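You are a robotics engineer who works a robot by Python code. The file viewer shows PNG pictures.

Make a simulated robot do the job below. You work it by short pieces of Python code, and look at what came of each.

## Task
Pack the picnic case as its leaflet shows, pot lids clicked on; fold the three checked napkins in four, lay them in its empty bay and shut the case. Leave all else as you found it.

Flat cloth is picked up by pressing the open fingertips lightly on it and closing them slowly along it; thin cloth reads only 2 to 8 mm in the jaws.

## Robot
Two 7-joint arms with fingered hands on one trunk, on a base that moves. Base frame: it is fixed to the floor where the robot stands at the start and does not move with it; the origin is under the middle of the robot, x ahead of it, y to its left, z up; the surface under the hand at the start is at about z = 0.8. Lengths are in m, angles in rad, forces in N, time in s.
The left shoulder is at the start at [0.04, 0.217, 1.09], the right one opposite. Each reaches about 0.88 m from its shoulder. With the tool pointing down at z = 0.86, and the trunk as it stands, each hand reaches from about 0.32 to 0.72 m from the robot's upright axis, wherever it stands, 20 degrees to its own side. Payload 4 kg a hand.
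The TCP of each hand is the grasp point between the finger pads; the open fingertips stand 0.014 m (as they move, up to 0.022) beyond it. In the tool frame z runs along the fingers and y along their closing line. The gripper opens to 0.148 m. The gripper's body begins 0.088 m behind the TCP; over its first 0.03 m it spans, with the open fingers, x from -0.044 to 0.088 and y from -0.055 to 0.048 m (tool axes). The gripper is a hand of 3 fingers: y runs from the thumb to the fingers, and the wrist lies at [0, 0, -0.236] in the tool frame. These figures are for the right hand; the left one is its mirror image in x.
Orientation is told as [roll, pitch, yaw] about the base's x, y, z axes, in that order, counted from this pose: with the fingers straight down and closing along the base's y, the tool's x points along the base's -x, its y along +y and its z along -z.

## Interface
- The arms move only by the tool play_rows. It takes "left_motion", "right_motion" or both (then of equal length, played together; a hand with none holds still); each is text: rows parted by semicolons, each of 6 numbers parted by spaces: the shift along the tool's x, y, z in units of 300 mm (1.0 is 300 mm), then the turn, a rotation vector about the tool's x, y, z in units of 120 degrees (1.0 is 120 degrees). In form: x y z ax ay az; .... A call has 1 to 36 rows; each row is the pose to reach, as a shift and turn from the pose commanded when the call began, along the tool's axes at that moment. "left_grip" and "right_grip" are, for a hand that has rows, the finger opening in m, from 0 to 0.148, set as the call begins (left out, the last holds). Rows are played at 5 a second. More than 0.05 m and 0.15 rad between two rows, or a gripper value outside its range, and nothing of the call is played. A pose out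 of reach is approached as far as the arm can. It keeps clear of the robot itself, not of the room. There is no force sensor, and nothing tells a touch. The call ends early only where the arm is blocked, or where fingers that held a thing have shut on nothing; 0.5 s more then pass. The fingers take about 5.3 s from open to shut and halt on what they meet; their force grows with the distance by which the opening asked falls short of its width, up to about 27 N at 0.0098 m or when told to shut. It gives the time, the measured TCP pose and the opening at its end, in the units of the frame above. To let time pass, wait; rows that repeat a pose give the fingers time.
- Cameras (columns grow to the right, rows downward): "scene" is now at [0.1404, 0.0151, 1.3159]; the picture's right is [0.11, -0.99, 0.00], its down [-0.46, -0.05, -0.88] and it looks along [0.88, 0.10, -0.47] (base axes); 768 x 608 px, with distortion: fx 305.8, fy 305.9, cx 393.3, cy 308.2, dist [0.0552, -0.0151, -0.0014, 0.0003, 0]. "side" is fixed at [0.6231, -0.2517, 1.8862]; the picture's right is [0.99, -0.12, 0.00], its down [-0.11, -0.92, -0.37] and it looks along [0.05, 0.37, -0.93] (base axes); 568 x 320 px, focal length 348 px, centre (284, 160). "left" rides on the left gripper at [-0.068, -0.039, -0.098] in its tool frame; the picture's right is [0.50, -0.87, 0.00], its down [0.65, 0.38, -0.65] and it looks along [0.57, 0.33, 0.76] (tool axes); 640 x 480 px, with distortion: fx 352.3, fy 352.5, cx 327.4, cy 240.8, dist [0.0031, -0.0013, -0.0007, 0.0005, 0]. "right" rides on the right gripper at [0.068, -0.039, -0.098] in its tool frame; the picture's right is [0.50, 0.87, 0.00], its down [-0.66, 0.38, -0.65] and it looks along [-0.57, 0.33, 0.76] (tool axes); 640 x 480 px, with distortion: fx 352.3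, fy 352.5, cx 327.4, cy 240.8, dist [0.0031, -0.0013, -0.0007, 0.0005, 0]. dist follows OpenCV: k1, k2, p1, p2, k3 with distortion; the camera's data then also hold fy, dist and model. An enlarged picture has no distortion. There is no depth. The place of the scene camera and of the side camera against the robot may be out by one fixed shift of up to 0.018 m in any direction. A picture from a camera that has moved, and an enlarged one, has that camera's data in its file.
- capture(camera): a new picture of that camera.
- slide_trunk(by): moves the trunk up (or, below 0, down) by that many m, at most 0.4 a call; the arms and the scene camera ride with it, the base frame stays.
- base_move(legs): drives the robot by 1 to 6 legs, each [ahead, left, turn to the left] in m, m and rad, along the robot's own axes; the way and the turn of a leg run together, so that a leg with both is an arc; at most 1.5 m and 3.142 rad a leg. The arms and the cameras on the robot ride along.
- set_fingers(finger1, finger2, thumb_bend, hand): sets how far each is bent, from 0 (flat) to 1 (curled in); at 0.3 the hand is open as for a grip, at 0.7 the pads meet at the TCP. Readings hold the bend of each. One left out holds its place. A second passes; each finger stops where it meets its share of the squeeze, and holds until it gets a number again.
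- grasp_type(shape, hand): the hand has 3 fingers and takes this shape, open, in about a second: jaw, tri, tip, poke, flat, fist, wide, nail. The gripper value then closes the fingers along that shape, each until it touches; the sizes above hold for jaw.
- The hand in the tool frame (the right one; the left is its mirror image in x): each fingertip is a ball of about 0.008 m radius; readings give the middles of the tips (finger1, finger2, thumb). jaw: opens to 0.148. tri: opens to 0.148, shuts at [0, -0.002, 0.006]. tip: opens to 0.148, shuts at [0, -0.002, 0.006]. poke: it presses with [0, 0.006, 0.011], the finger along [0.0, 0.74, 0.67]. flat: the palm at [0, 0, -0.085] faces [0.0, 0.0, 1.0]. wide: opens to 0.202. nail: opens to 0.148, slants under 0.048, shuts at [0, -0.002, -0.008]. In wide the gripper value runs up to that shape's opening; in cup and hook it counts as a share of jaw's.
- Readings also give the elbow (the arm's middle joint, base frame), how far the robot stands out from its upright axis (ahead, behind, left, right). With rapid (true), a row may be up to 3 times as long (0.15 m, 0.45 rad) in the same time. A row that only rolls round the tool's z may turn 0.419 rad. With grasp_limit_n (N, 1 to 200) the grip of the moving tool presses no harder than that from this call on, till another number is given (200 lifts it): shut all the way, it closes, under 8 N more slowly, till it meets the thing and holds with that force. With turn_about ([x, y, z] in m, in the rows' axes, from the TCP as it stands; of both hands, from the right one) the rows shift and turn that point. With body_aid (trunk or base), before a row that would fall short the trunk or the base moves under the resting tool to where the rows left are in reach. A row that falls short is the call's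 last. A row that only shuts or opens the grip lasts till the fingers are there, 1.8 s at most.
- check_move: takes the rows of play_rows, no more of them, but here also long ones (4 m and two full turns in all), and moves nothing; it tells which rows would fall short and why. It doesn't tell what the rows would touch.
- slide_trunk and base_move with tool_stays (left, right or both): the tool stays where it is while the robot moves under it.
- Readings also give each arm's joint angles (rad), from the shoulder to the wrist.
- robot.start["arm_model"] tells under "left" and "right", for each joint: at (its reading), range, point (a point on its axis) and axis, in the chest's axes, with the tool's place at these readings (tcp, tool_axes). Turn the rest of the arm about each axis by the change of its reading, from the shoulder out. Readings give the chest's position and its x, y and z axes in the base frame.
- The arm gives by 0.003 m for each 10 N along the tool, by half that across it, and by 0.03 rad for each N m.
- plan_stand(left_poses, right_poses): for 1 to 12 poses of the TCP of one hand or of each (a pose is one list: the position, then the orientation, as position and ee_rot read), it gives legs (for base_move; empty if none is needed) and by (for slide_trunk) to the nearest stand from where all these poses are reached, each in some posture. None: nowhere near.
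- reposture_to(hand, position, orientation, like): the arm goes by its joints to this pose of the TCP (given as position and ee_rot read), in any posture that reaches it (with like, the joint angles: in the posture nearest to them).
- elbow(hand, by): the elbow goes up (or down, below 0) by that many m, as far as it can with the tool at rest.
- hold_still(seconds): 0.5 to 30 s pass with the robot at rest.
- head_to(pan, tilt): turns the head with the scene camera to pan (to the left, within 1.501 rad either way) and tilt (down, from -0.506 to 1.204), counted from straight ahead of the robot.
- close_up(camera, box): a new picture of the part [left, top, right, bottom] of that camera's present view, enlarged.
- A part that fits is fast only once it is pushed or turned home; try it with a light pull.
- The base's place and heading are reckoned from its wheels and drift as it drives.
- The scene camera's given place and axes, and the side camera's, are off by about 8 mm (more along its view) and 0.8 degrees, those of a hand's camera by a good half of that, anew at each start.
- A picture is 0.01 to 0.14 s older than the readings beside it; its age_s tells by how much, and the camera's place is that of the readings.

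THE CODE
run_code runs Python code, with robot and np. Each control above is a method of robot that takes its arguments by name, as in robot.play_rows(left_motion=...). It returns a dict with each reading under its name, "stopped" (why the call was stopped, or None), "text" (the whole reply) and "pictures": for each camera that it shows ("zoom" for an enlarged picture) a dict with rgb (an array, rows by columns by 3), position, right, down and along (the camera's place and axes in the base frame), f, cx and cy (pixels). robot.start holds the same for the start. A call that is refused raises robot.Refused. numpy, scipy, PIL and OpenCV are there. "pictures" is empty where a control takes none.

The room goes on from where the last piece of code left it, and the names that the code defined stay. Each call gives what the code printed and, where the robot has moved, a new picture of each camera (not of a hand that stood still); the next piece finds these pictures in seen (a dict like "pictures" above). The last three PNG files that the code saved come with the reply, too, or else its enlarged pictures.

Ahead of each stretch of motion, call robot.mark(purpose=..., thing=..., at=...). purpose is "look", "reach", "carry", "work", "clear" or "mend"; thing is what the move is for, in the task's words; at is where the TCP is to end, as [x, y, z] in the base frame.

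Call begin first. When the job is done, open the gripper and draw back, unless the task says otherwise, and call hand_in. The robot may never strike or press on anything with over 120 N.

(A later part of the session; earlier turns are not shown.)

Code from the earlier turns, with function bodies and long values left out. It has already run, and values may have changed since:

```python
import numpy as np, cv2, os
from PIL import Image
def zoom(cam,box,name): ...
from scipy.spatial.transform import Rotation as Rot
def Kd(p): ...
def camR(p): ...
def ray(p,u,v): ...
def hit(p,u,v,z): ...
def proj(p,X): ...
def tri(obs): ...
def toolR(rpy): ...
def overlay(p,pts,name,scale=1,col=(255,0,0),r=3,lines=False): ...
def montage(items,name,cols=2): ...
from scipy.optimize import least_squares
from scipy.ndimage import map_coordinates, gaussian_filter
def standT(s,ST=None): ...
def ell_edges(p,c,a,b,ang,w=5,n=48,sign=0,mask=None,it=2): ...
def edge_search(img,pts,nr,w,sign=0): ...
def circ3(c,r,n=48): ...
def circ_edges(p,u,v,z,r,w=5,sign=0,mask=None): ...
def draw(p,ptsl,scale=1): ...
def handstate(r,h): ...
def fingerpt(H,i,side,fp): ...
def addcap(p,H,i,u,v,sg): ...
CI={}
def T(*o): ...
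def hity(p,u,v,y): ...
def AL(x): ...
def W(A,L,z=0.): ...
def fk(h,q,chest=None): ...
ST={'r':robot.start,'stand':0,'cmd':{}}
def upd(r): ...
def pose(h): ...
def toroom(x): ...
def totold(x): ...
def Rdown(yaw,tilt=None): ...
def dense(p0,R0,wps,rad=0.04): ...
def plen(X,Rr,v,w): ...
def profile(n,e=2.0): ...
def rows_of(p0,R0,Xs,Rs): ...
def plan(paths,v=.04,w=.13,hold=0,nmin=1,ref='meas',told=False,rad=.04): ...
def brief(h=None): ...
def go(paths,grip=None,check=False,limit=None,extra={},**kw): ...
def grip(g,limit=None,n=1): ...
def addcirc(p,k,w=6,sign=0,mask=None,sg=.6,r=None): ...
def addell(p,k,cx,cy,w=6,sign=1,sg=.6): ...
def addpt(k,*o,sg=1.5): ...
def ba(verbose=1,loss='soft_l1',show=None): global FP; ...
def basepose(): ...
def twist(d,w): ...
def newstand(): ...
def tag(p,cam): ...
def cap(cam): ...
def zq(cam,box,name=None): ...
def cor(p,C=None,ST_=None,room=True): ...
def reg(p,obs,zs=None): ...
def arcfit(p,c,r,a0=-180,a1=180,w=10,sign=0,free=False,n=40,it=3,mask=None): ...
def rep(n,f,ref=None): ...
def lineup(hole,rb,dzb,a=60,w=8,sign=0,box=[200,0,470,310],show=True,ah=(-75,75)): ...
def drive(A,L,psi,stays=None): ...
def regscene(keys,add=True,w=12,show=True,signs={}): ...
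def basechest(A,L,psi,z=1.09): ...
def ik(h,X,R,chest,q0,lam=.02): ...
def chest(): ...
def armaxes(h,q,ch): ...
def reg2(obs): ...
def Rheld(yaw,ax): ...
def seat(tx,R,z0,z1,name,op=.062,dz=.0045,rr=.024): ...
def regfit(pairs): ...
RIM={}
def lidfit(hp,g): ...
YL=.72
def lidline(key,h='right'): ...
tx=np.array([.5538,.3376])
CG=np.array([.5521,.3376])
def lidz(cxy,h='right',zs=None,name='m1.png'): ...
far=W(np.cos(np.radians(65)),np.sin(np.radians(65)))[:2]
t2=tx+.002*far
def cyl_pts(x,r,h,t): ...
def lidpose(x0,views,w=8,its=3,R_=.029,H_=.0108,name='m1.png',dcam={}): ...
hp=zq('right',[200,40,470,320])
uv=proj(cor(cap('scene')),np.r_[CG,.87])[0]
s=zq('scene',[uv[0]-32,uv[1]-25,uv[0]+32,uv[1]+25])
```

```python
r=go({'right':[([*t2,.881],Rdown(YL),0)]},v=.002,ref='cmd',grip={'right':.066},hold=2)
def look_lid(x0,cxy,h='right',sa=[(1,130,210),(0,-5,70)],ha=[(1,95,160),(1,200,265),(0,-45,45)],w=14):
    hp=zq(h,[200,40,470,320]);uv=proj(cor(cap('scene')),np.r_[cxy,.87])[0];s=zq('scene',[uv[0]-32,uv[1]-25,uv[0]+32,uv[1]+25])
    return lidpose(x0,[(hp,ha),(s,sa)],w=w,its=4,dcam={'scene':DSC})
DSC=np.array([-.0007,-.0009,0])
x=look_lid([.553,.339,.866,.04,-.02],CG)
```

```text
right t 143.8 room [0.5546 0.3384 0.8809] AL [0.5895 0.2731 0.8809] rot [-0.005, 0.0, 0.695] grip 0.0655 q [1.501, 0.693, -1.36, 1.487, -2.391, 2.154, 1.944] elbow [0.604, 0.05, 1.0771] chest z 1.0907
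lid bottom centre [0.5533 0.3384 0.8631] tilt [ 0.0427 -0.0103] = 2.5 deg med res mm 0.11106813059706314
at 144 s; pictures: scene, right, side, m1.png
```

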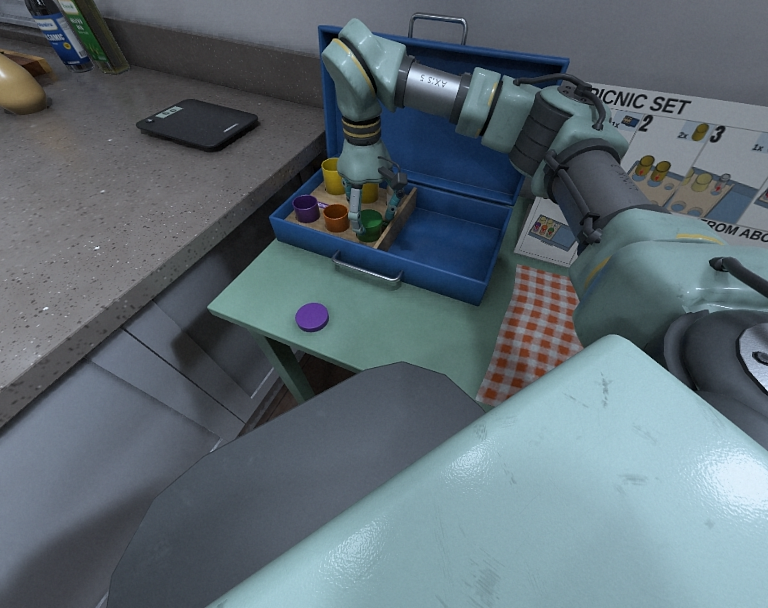

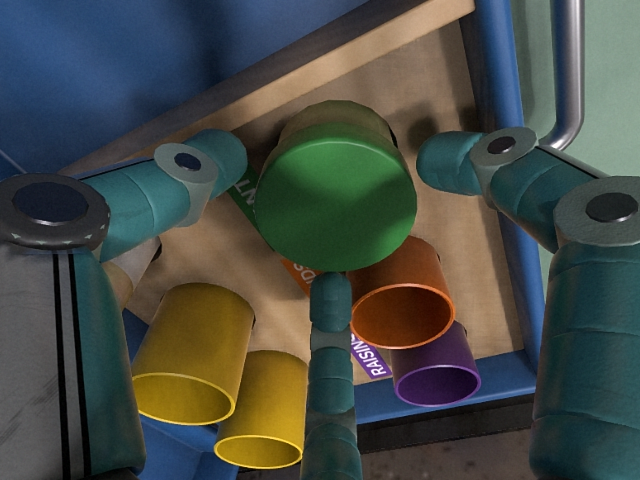

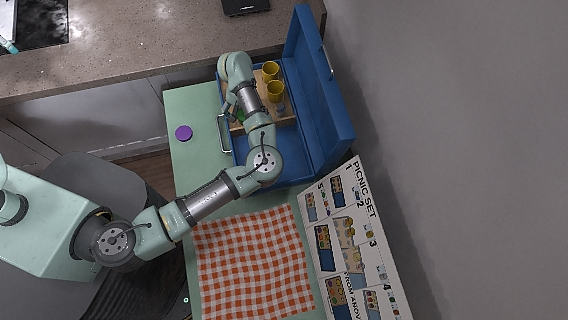

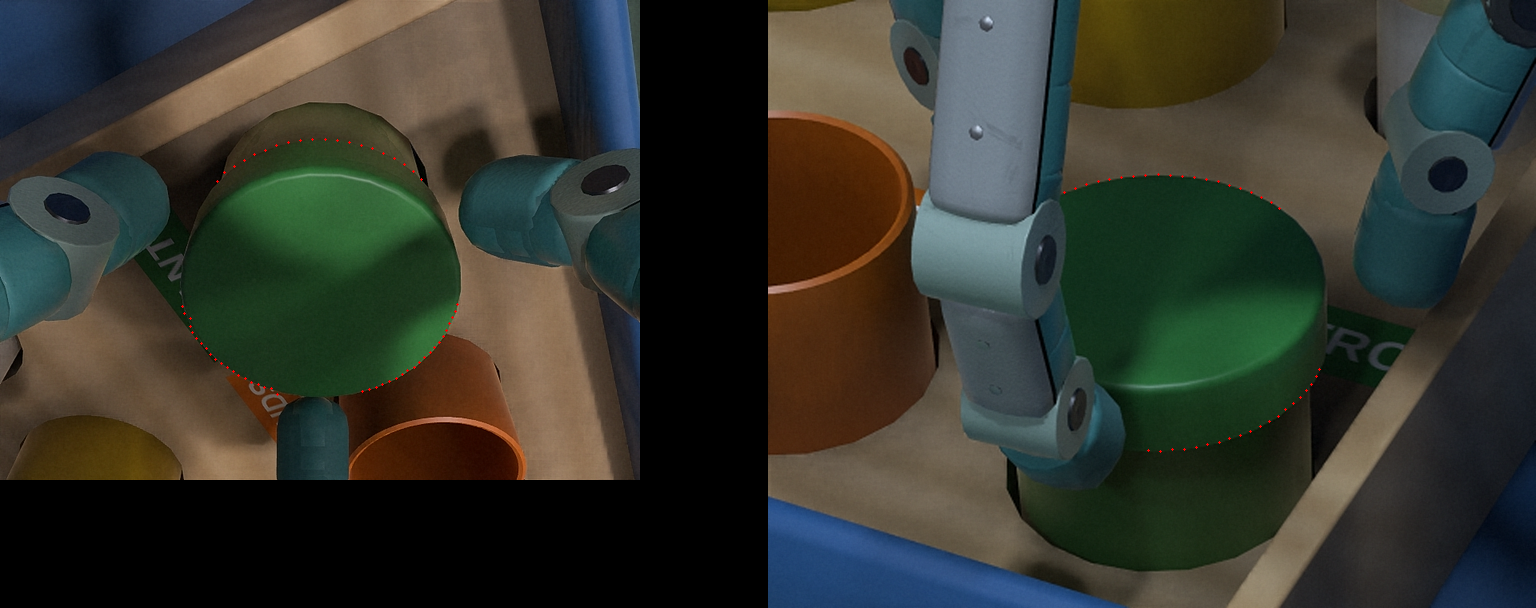

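```python
cg=np.array([.5530,.3384])
robot.mark(purpose='work',thing='green pot lid',at=[float(cg[0]),float(cg[1]),.885])
r=go({'right':[([*t2,.894],Rdown(YL),0)]},v=.01)
r=go({'right':[([*cg,.894],Rdown(YL),0)]},v=.01,grip={'right':0.012},limit=200,hold=8)
print(r['right_fingertips'])
r=go({'right':[([*cg,.880],Rdown(YL),0)]},v=.004,hold=1)
print(r['right_fingertips'])
uv=proj(cor(cap('scene')),np.r_[CG,.87])[0];BOXG=[uv[0]-32,uv[1]-25,uv[0]+32,uv[1]+25]
s=zq('scene',BOXG);Image.fromarray(s['rgb']).save('m1.png')
```

```text
right t 145.0 room [0.5544 0.3397 0.8935] AL [0.5894 0.2744 0.8935] rot [0.002, 0.0, 0.695] grip 0.0655 q [1.525, 0.693, -1.36, 1.484, -2.382, 2.169, 1.934] elbow [0.604, 0.05, 1.084] chest z 1.0907
right t 146.8 room [0.5528 0.3385 0.8947] AL [0.5877 0.2734 0.8947] rot [0.002, 0.0, 0.686] grip 0.0118 q [1.527, 0.695, -1.358, 1.491, -2.384, 2.176, 1.946] elbow [0.604, 0.05, 1.085] chest z 1.0907
[[0.0102, 0.0058, 0.0052], [-0.01, 0.0057, 0.005], [-0.0003, -0.0134, 0.0053]]
right t 148.9 room [0.5548 0.337  0.8876] AL [0.5896 0.2717 0.8876] rot [-0.005, 0.0, 0.689] grip 0.0132 q [1.515, 0.691, -1.363, 1.482, -2.388, 2.162, 1.941] elbow [0.604, 0.05, 1.081] chest z 1.0907
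[[0.0069, 0.0026, 0.0031], [-0.0069, 0.0048, 0.003], [-0.0002, -0.0106, 0.0032]]
at 149 s; pictures: scene, right, side, m1.png
```

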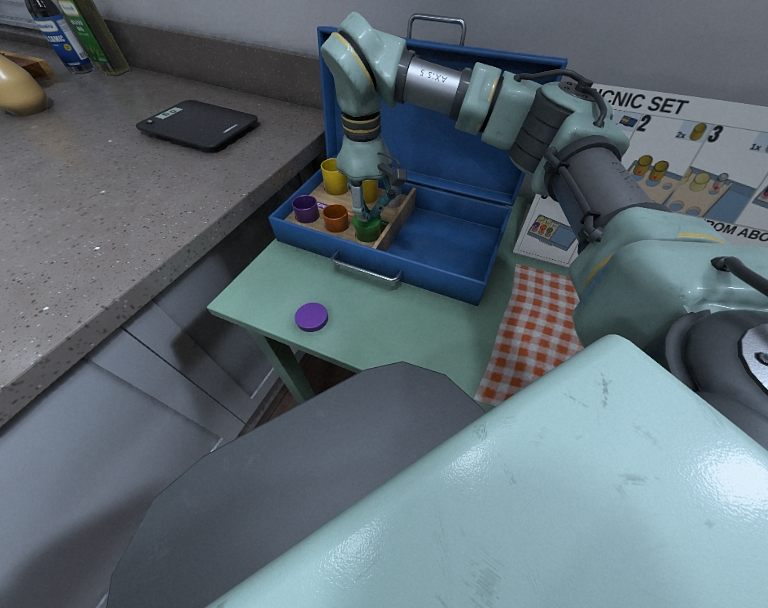

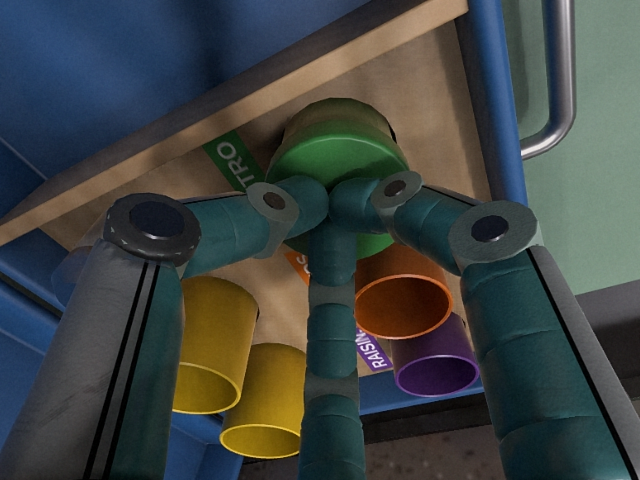

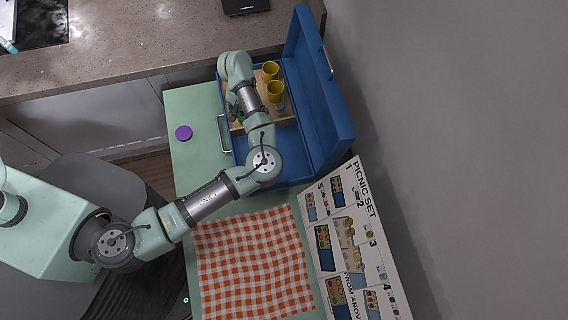

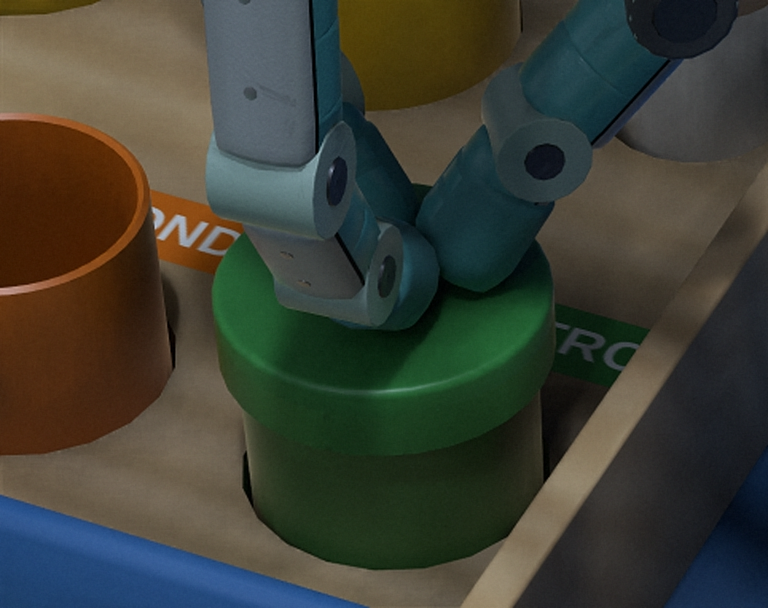

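```python
s0=s
r=go({'right':[([*cg,.8725],Rdown(YL),0)]},v=.004,hold=1,ref='cmd')
print(r['right_fingertips'])
s=zq('scene',BOXG);montage([s0['rgb'],s['rgb']],'m1.png')
```

```text
right t 150.6 room [0.553  0.3388 0.8893] AL [0.5879 0.2737 0.8893] rot [-0.002, -0.009, 0.691] grip 0.012 q [1.513, 0.689, -1.36, 1.478, -2.389, 2.157, 1.943] elbow [0.603, 0.051, 1.08] chest z 1.0908
[[0.0114, 0.0068, 0.0046], [-0.0114, 0.0063, 0.0058], [0.0004, -0.0118, 0.0052]]
at 151 s; pictures: scene, side, m1.png
```

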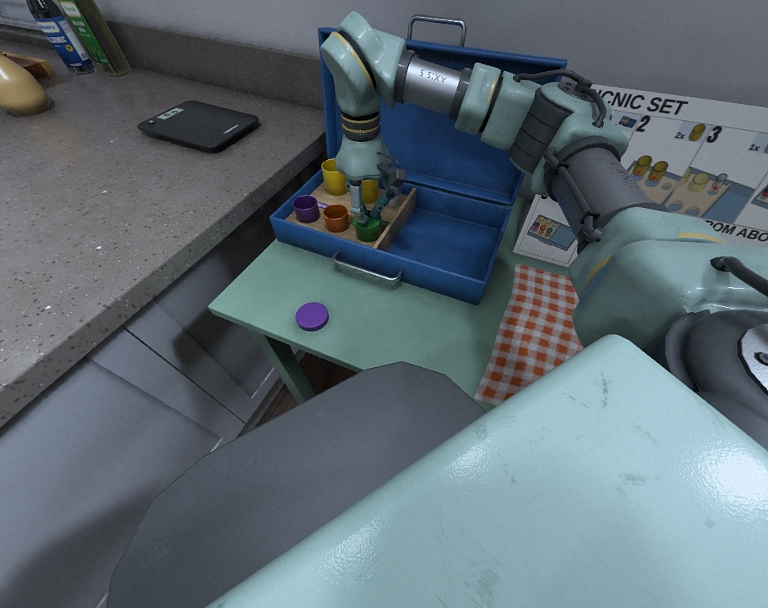

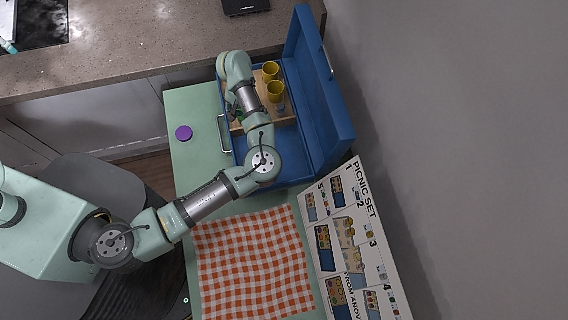

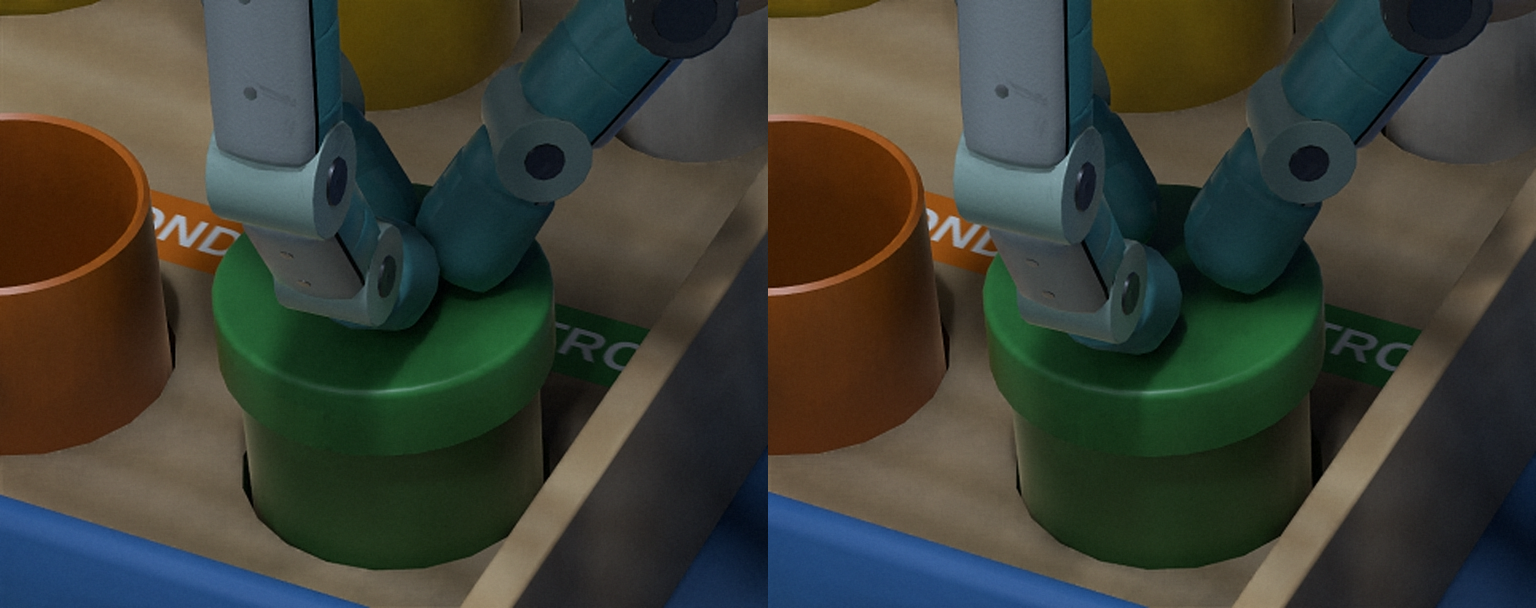

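```python
print(r['text']);print([k for k in r if k not in robot.start])
```

```text
t: 150.6
left_position: [-0.0669, 0.4813, 1.1538]
left_ee_rot: [-0.003, 0.002, 1.033]
left_grip_width: 0.1478
left_shape: jaw
left_bend: [0.3, 0.3, 0.3]
left_fingertips: [[-0.0714, 0.041, 0.0057], [0.0707, 0.0409, 0.006], [-0.0003, -0.082, 0.0056]]
left_joint angles: [-0.18, 2.327, 0.517, 1.724, -1.48, 2.046, -1.794]
left_elbow: [-0.285, 0.314, 1.344]
right_position: [0.5668, 0.3266, 0.8893]
right_ee_rot: [-0.002, -0.009, 0.691]
right_grip_width: 0.012
right_shape: jaw
right_bend: [0.67, 0.68, 0.67]
right_fingertips: [[0.0114, 0.0068, 0.0046], [-0.0114, 0.0063, 0.0058], [0.0004, -0.0118, 0.0052]]
right_joint angles: [1.513, 0.689, -1.36, 1.478, -2.389, 2.157, 1.943]
right_elbow: [0.603, 0.051, 1.08]
right joints allow a turn about the tool's z of: [1.222, -5.061]
trunk travel left (down, up): [-0.261, 0.244]
robot x, y, heading: [0.064, -0.0265, 1.037]
stands out: [0.62, 0.28, 0.55, 0.5]
chest position: [0.0619, -0.0226, 1.0908]
chest axes: [[0.5111, 0.8595, 0.0001], [-0.8595, 0.5111, -0.0014], [-0.0012, 0.0007, 1.0]]
head pan, tilt: [-0.548, 0.918]
["right joints allow a turn about the tool's z of"]
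at 151 s; pictures: none, as the robot has not moved
```

```python
r=go({'right':[([*cg,.8825],Rdown(YL),0)]},v=.005,ref='cmd')
print(r['right_fingertips'],r['chest axes'])
```

```text
right t 152.3 room [0.5523 0.3399 0.8916] AL [0.5873 0.2749 0.8916] rot [0.002, -0.005, 0.693] grip 0.0108 q [1.518, 0.691, -1.358, 1.485, -2.384, 2.162, 1.943] elbow [0.604, 0.051, 1.082] chest z 1.0907
[[0.0135, 0.0103, 0.0067], [-0.0144, 0.0088, 0.0069], [-0.0004, -0.0168, 0.0066]] [[0.5111, 0.8595, -0.0021], [-0.8595, 0.5111, -0.0012], [0.0, 0.0025, 1.0]]
at 152 s; pictures: scene, side
```

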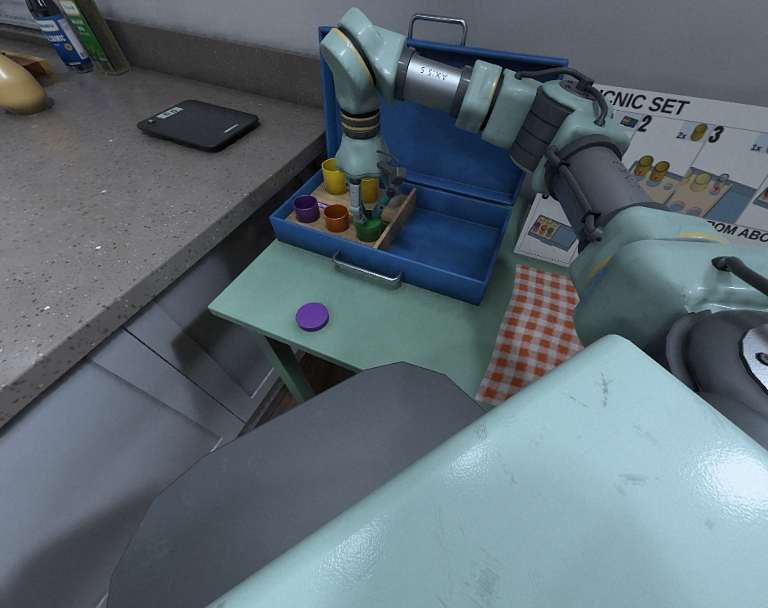

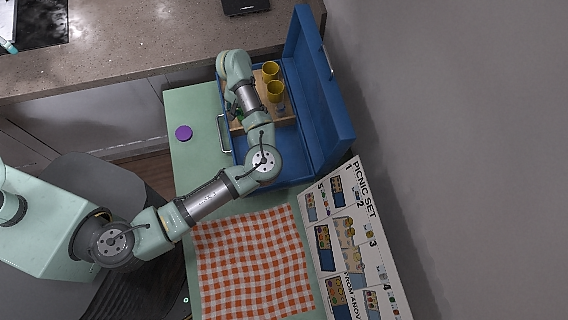

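```python
r=go({'right':[([*cg,.897],Rdown(YL),0)]},v=.01,ref='cmd',grip={'right':.067},hold=6)
x=look_lid([.553,.3384,.863,0,0],cg,w=8)
r=go({'right':[([x[0],x[1],.8775],Rdown(YL),0)]},v=.008)
r=grip({'right':0.045},limit=10,n=2)
s0=zq('scene',BOXG);h0=zq('right',[200,40,470,320])
r=go({'right':[([x[0],x[1],.8855],Rdown(YL),0)]},v=.004)
s=zq('scene',BOXG);h1_=zq('right',[200,40,470,320]);montage([s0['rgb'],s['rgb'],h0['rgb'],h1_['rgb']],'m2.png')
```

```text
right t 154.4 room [0.5532 0.3387 0.8969] AL [0.5881 0.2736 0.8969] rot [-0.002, 0.003, 0.693] grip 0.0686 q [1.536, 0.691, -1.365, 1.485, -2.377, 2.178, 1.934] elbow [0.604, 0.051, 1.087] chest z 1.0907
lid bottom centre [0.5532 0.3389 0.8618] tilt [ 0.0391 -0.0129] = 2.4 deg med res mm 0.09640065644041483
right t 156.1 room [0.5531 0.3388 0.8774] AL [0.588  0.2737 0.8774] rot [-0.002, 0.002, 0.693] grip 0.0686 q [1.494, 0.693, -1.358, 1.491, -2.388, 2.143, 1.955] elbow [0.604, 0.05, 1.075] chest z 1.0907
right t 157.1 room [0.5531 0.3385 0.8775] AL [0.588  0.2734 0.8775] rot [-0.002, 0.003, 0.693] grip 0.0549 q [1.494, 0.695, -1.358, 1.492, -2.386, 2.143, 1.955] elbow [0.604, 0.049, 1.075] chest z 1.0907
right tips [[0.0305, 0.0162, 0.0054], [-0.0301, 0.0168, 0.0058], [-0.0002, -0.0345, 0.0047]] bend [0.56, 0.56, 0.55]
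right t 158.5 room [0.5533 0.3391 0.8857] AL [0.5883 0.274  0.8857] rot [0.0, 0.002, 0.693] grip 0.0549 q [1.511, 0.693, -1.361, 1.487, -2.382, 2.157, 1.946] elbow [0.604, 0.05, 1.08] chest z 1.0907
at 159 s; pictures: scene, right, side, m1.png, m2.png
```

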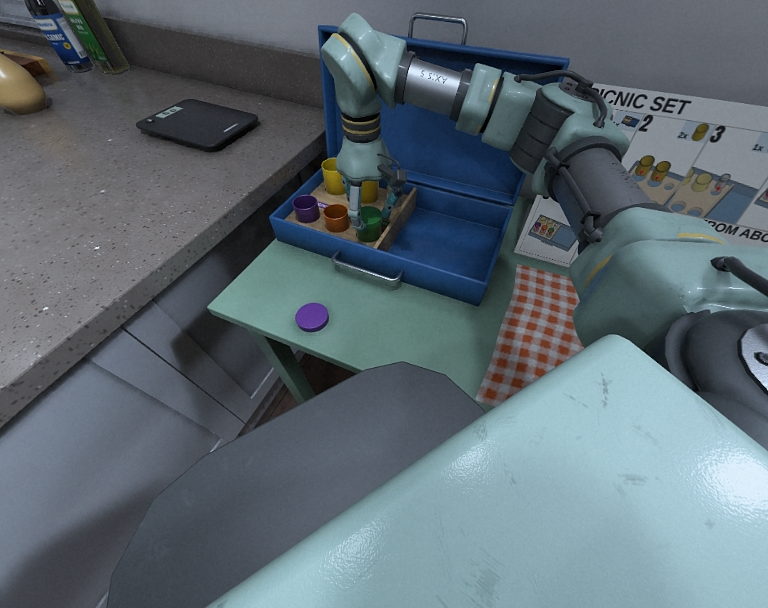

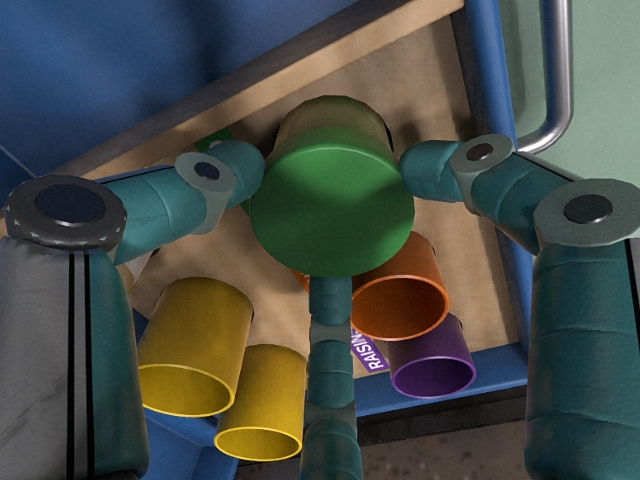

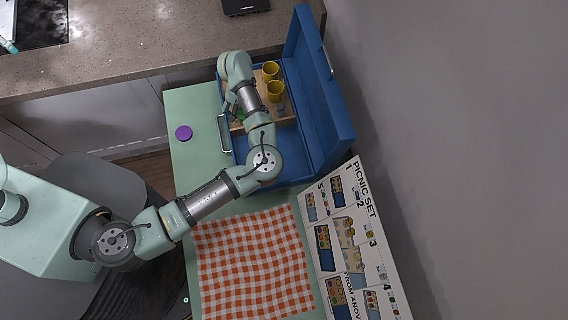

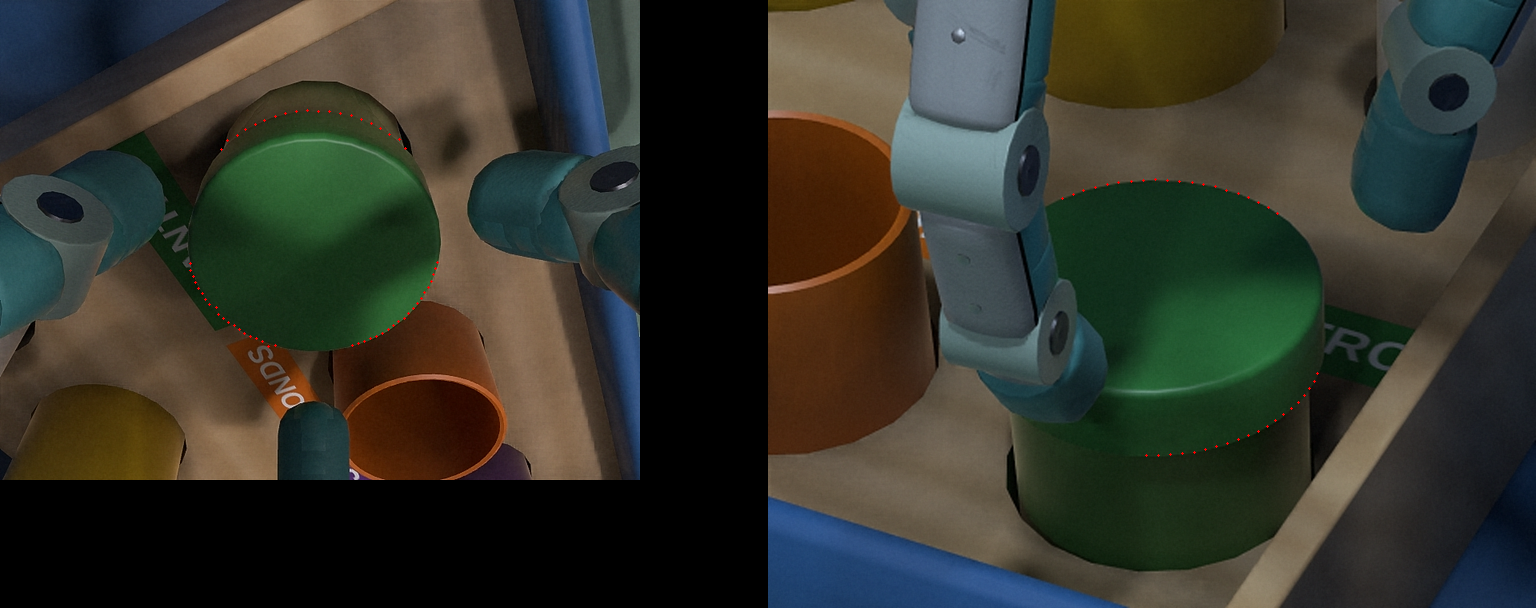

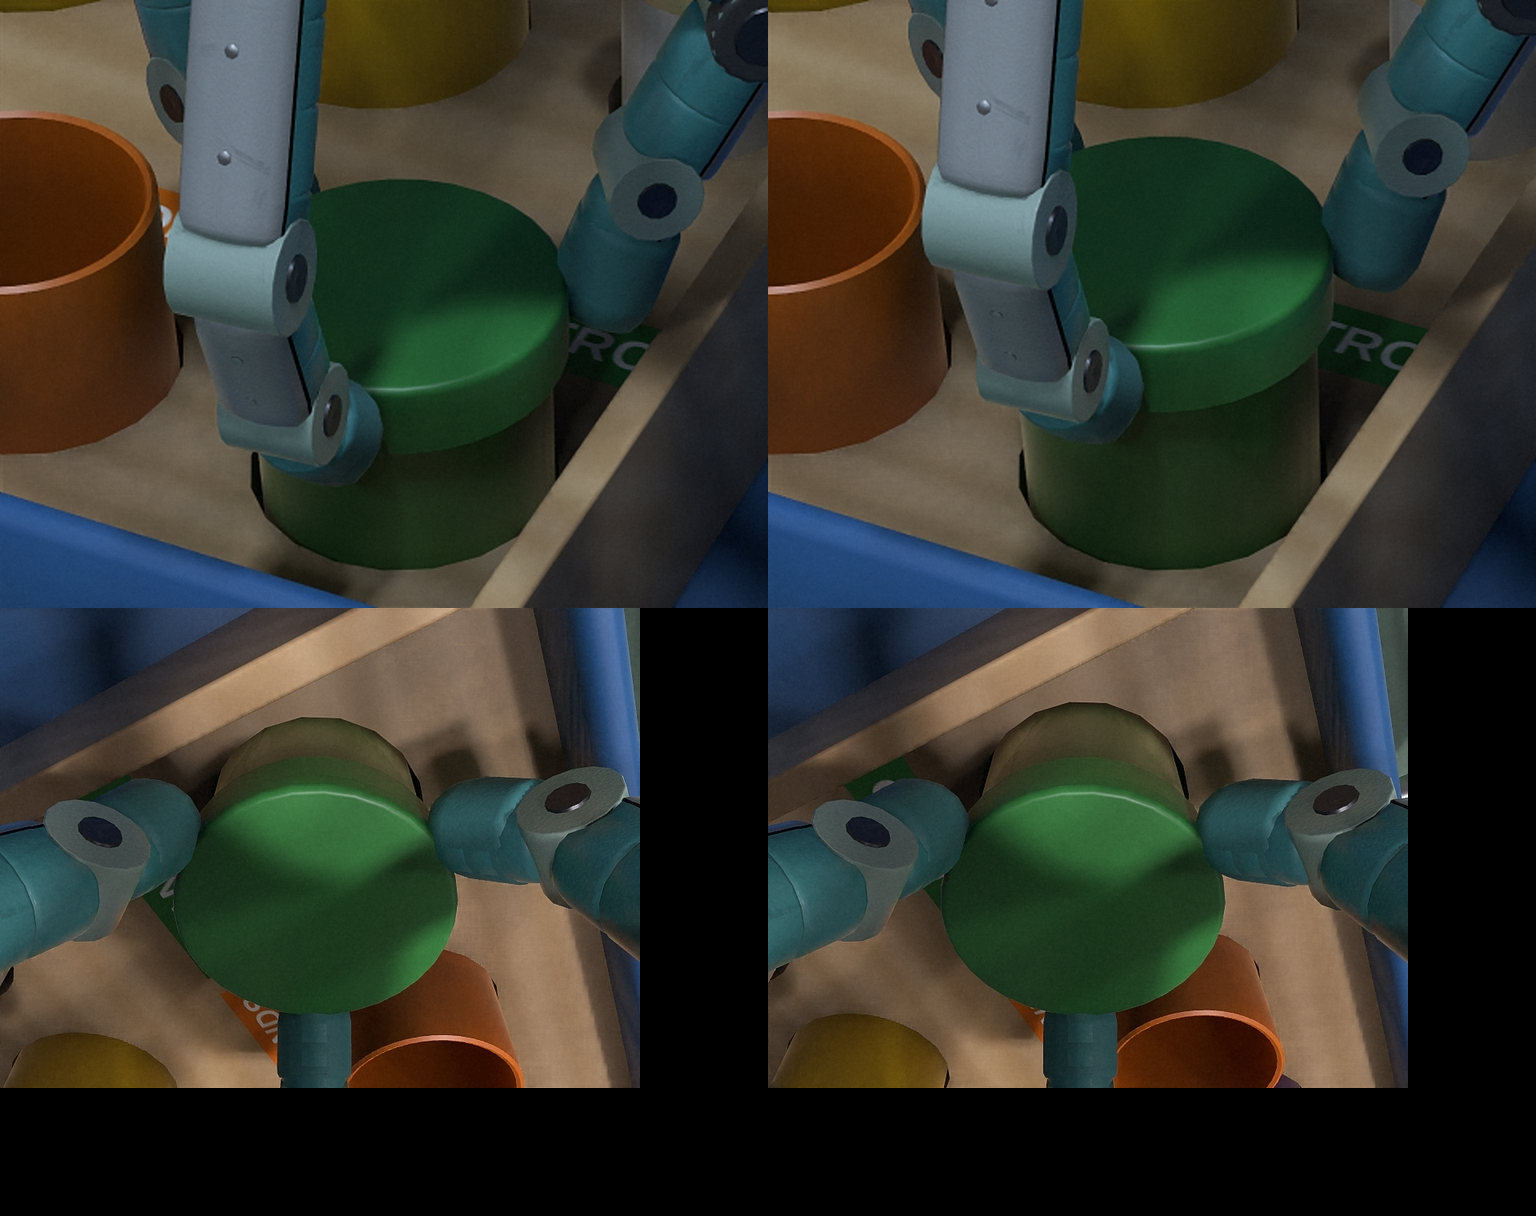

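```python
r=go({'right':[([x[0],x[1],.8935],Rdown(YL),0)]},v=.004)
s=zq('scene',BOXG);h1_=zq('right',[200,40,470,320]);montage([s['rgb'],h1_['rgb']],'m2.png')
```

```text
right t 159.7 room [0.5526 0.3392 0.8929] AL [0.5876 0.2741 0.8929] rot [0.002, -0.003, 0.688] grip 0.0549 q [1.525, 0.695, -1.36, 1.494, -2.381, 2.166, 1.951] elbow [0.604, 0.05, 1.084] chest z 1.0907
at 160 s; pictures: scene, right, side, m2.png
```

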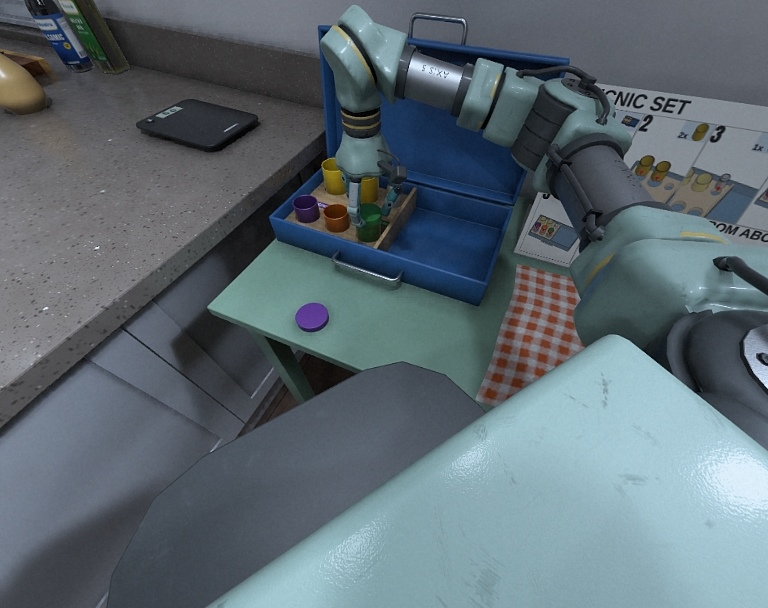

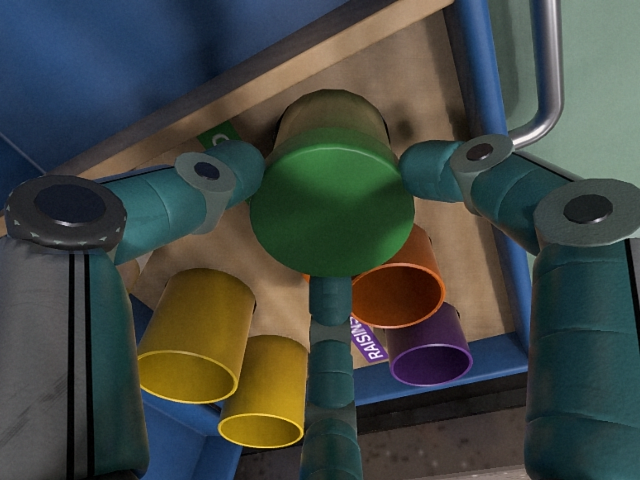

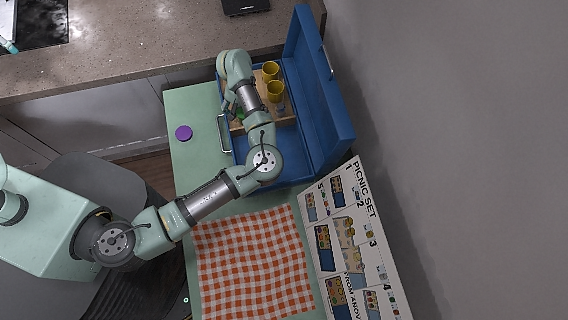

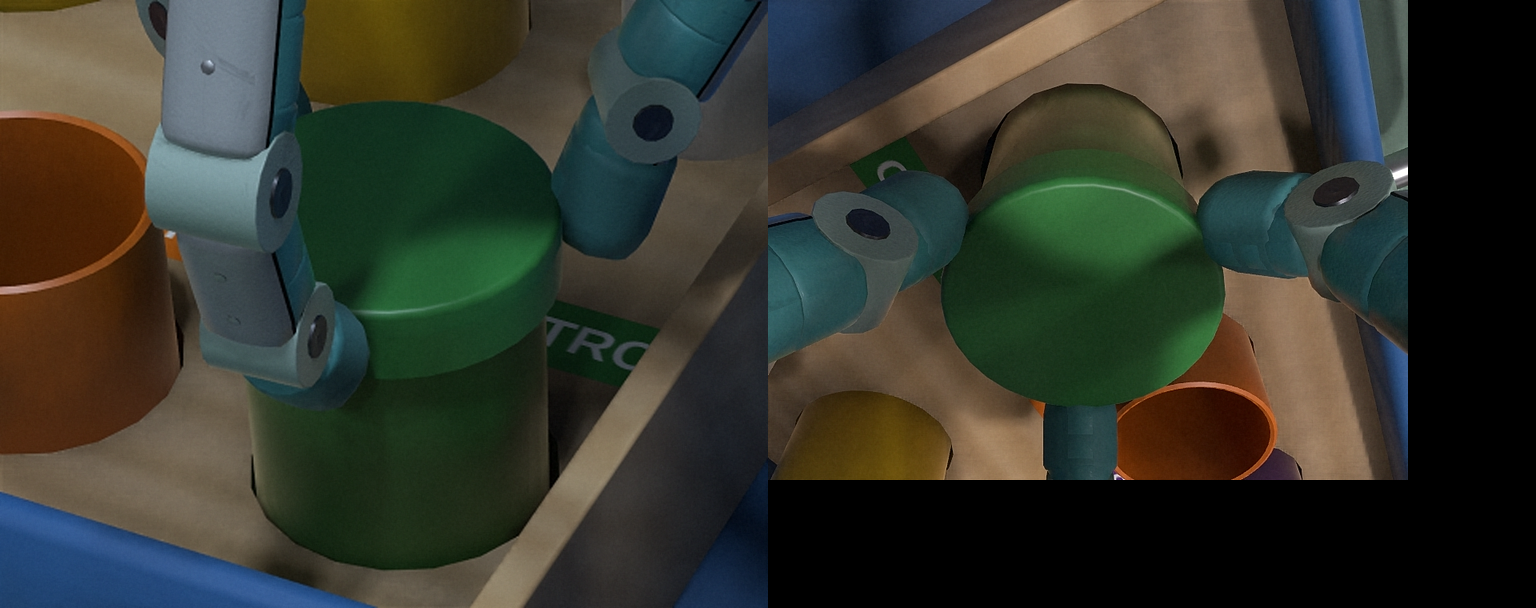

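```python
r=go({'right':[([x[0],x[1],.8775],Rdown(YL),0)]},v=.006)
robot.mark(purpose='clear',thing='green pot lid',at=[float(x[0]),float(x[1]),.92])
r=grip({'right':.066})
g=CI['lidO'];p=toroom(pose('right')[0])
pth={'right':[([p[0],p[1],.92],None,.025),(W(.62,-.05,.92),Rdown(.3),.2),([g[0],g[1],.90],Rdown(-.2),.03),([g[0],g[1],.85],None)]}
rr=go({'right':pth['right']+[([g[0],g[1],.8135],None)]},check=True,v=.045)
if 'every row' in rr['text']:
    robot.mark(purpose='reach',thing='orange pot lid',at=[float(g[0]),float(g[1]),.814])
    r=go(pth,v=.045,grip={'right':.072})
    hp=zq('right',[200,20,470,290]);f,f2=lidfit(hp,g)
```

```text
right t 161.2 room [0.5541 0.3389 0.8783] AL [0.589  0.2737 0.8783] rot [0.002, -0.003, 0.688] grip 0.0549 q [1.494, 0.698, -1.356, 1.496, -2.388, 2.138, 1.963] elbow [0.604, 0.048, 1.075] chest z 1.0907
right t 162.6 room [0.5541 0.3386 0.8782] AL [0.589  0.2734 0.8782] rot [0.002, -0.003, 0.688] grip 0.0652 q [1.492, 0.698, -1.356, 1.496, -2.388, 2.138, 1.963] elbow [0.604, 0.048, 1.075] chest z 1.0907
right tips [[0.0354, 0.0203, 0.0059], [-0.0355, 0.0197, 0.0061], [-0.0001, -0.0416, 0.007]] bend [0.53, 0.53, 0.52]
20 rows: every row is in reach
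right fingertips at the last pose, as now bent (base frame): [[0.571, -0.331, 0.808], [0.639, -0.347, 0.808], [0.591, -0.398, 0.808]]
right t 167.8 room [ 0.6065 -0.3448  0.8508] AL [ 0.5634 -0.4116  0.8508] rot [0.0, -0.002, -0.23] grip 0.0715 q [1.546, 2.498, -1.592, 1.941, -2.154, 1.852, 1.691] elbow [0.339, -0.46, 1.099] chest z 1.0921
lid far edge [ 0.606  -0.3445  0.8108] r 0.0285 rms 0.17mm in 1.00 [-0.   0.8  0. ]
lid foot [ 0.6045 -0.3449  0.8   ] r 0.0285 rms 0.14mm in 1.00 [ -1.5   0.4 -10.8]
lid far free [ 0.6054 -0.3447  0.8108] r 0.0290 rms 0.06mm in 1.00 [-0.6  0.6  0. ]
lid foot free [ 0.605  -0.3448  0.8   ] r 0.0290 rms 0.18mm in 1.00 [ -1.    0.5 -10.8]
at 168 s; pictures: scene, right, side, m1.png
```

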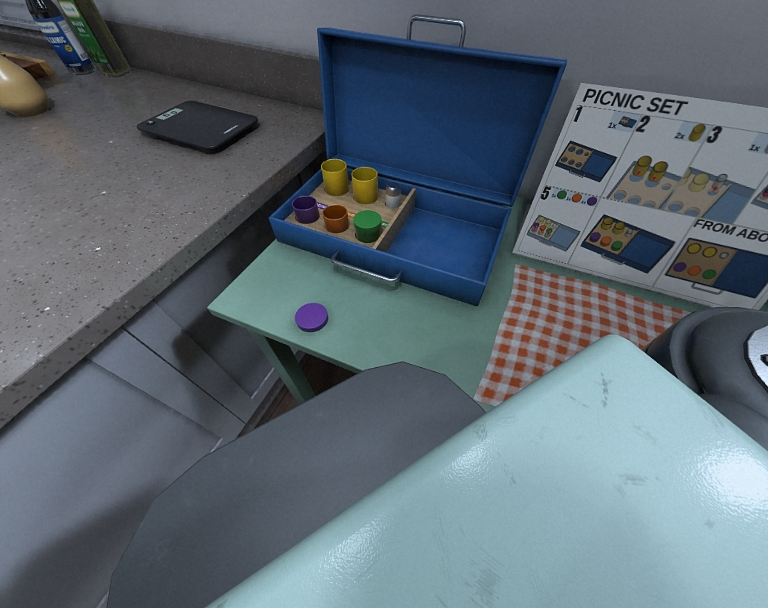

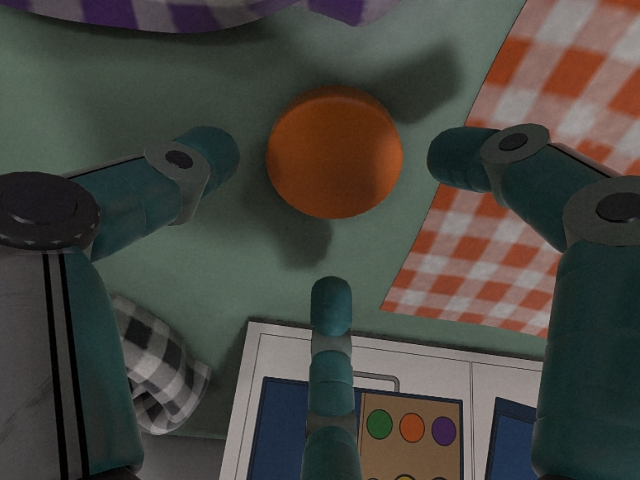

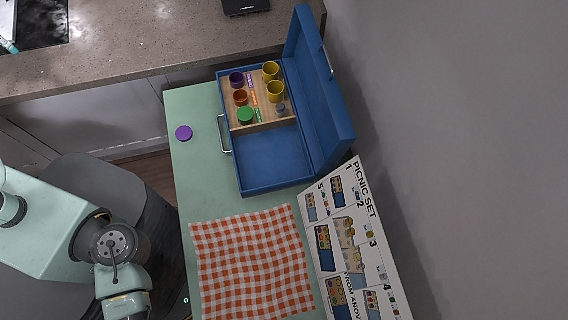

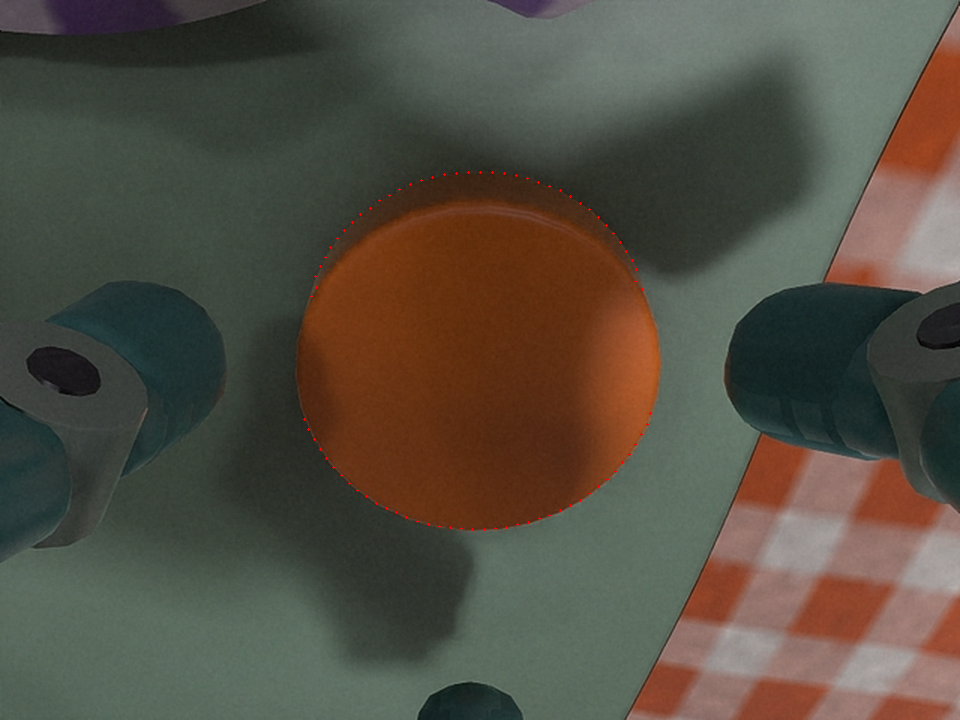

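```python
g=np.array([.6052,-.3447])
r=go({'right':[([g[0],g[1],.835],Rdown(-.2)),([g[0],g[1],.814],None)]},v=.011)
r=grip({'right':0.045},limit=10,n=2);zg=pose('right')[0][2]
c=RIM['O'][0];YL=.64
robot.mark(purpose='carry',thing='orange pot lid',at=[float(c[0]),float(c[1]),.881])
r=go({'right':[([g[0],g[1],.90],None,.04),(W(.61,-.05,.925),Rdown(.3),.2),([c[0],c[1],.925],Rdown(YL),.02),([c[0],c[1],.90],None)]},v=.042)
def lidline(c,zg,h='right'):
    hp=zq(h,[200,60,470,320]);pt=toroom(pose(h)[0]);dz=zg-.8
    f=rep('lid far edge',arcfit(hp,pt-[0,0,dz-.012],.029,100,260,w=10),pt)
    f2=rep('lid foot',arcfit(hp,pt-[0,0,dz],.029,-50,50,w=10),pt)
    rep('lid far free',arcfit(hp,f[0],.029,80,280,w=4,free=True),pt)
    rep('lid foot free',arcfit(hp,f2[0],.029,-50,50,w=4,free=True),pt)
    f3=rep('pot inner',arcfit(hp,c,.024,-45,45,w=7,sign=1),c)
    f4=rep('pot outer',arcfit(hp,f3[0]-[0,0,.0005],.026,-50,50,w=3),c)
    draw(hp,[f[2],f2[2],f3[2],f4[2]],1.5).save('m1.png');return f[0]-pt,f2[0]-pt,f3[0]
L_=lidline(c,zg)
```

```text
right t 169.4 room [ 0.6049 -0.345   0.8148] AL [ 0.5618 -0.4115  0.8148] rot [0.0, 0.0, -0.23] grip 0.0715 q [1.614, 2.499, -1.693, 1.937, -2.201, 1.801, 1.714] elbow [0.338, -0.459, 1.075] chest z 1.0898
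right t 170.6 room [ 0.6047 -0.3446  0.8144] AL [ 0.5616 -0.4111  0.8144] rot [0.002, 0.0, -0.229] grip 0.0545 q [1.616, 2.499, -1.695, 1.937, -2.201, 1.799, 1.714] elbow [0.338, -0.459, 1.075] chest z 1.0897
right tips [[0.0305, 0.0177, 0.0055], [-0.0308, 0.0177, 0.0044], [-0.0005, -0.0322, 0.0053]] bend [0.56, 0.56, 0.56]
right t 176.8 room [0.5421 0.413  0.897 ] AL [0.5856 0.3487 0.897 ] rot [-0.005, 0.002, 0.614] grip 0.0543 q [1.559, 0.466, -1.377, 1.138, -2.416, 2.159, 1.904] elbow [0.561, 0.122, 1.093] chest z 1.0907
lid far edge [0.5403 0.4121 0.8946] r 0.0290 rms 0.16mm in 1.00 [-1.8 -0.9 -2.4]
lid foot [0.5406 0.4129 0.8826] r 0.0290 rms 0.16mm in 1.00 [ -1.6  -0.2 -14.4]
lid far free [0.5405 0.4126 0.8946] r 0.0286 rms 0.13mm in 1.00 [-1.7 -0.4 -2.4]
lid foot free [0.5407 0.4131 0.8826] r 0.0293 rms 0.17mm in 1.00 [ -1.4   0.1 -14.4]
pot inner [0.5428 0.4121 0.869 ] r 0.0240 rms 0.23mm in 1.00 [-0.4 -1.1  0. ]
pot outer [0.5429 0.413  0.8685] r 0.0260 rms 0.18mm in 0.90 [-0.2 -0.2 -0.5]
at 177 s; pictures: scene, right, side, m1.png
```

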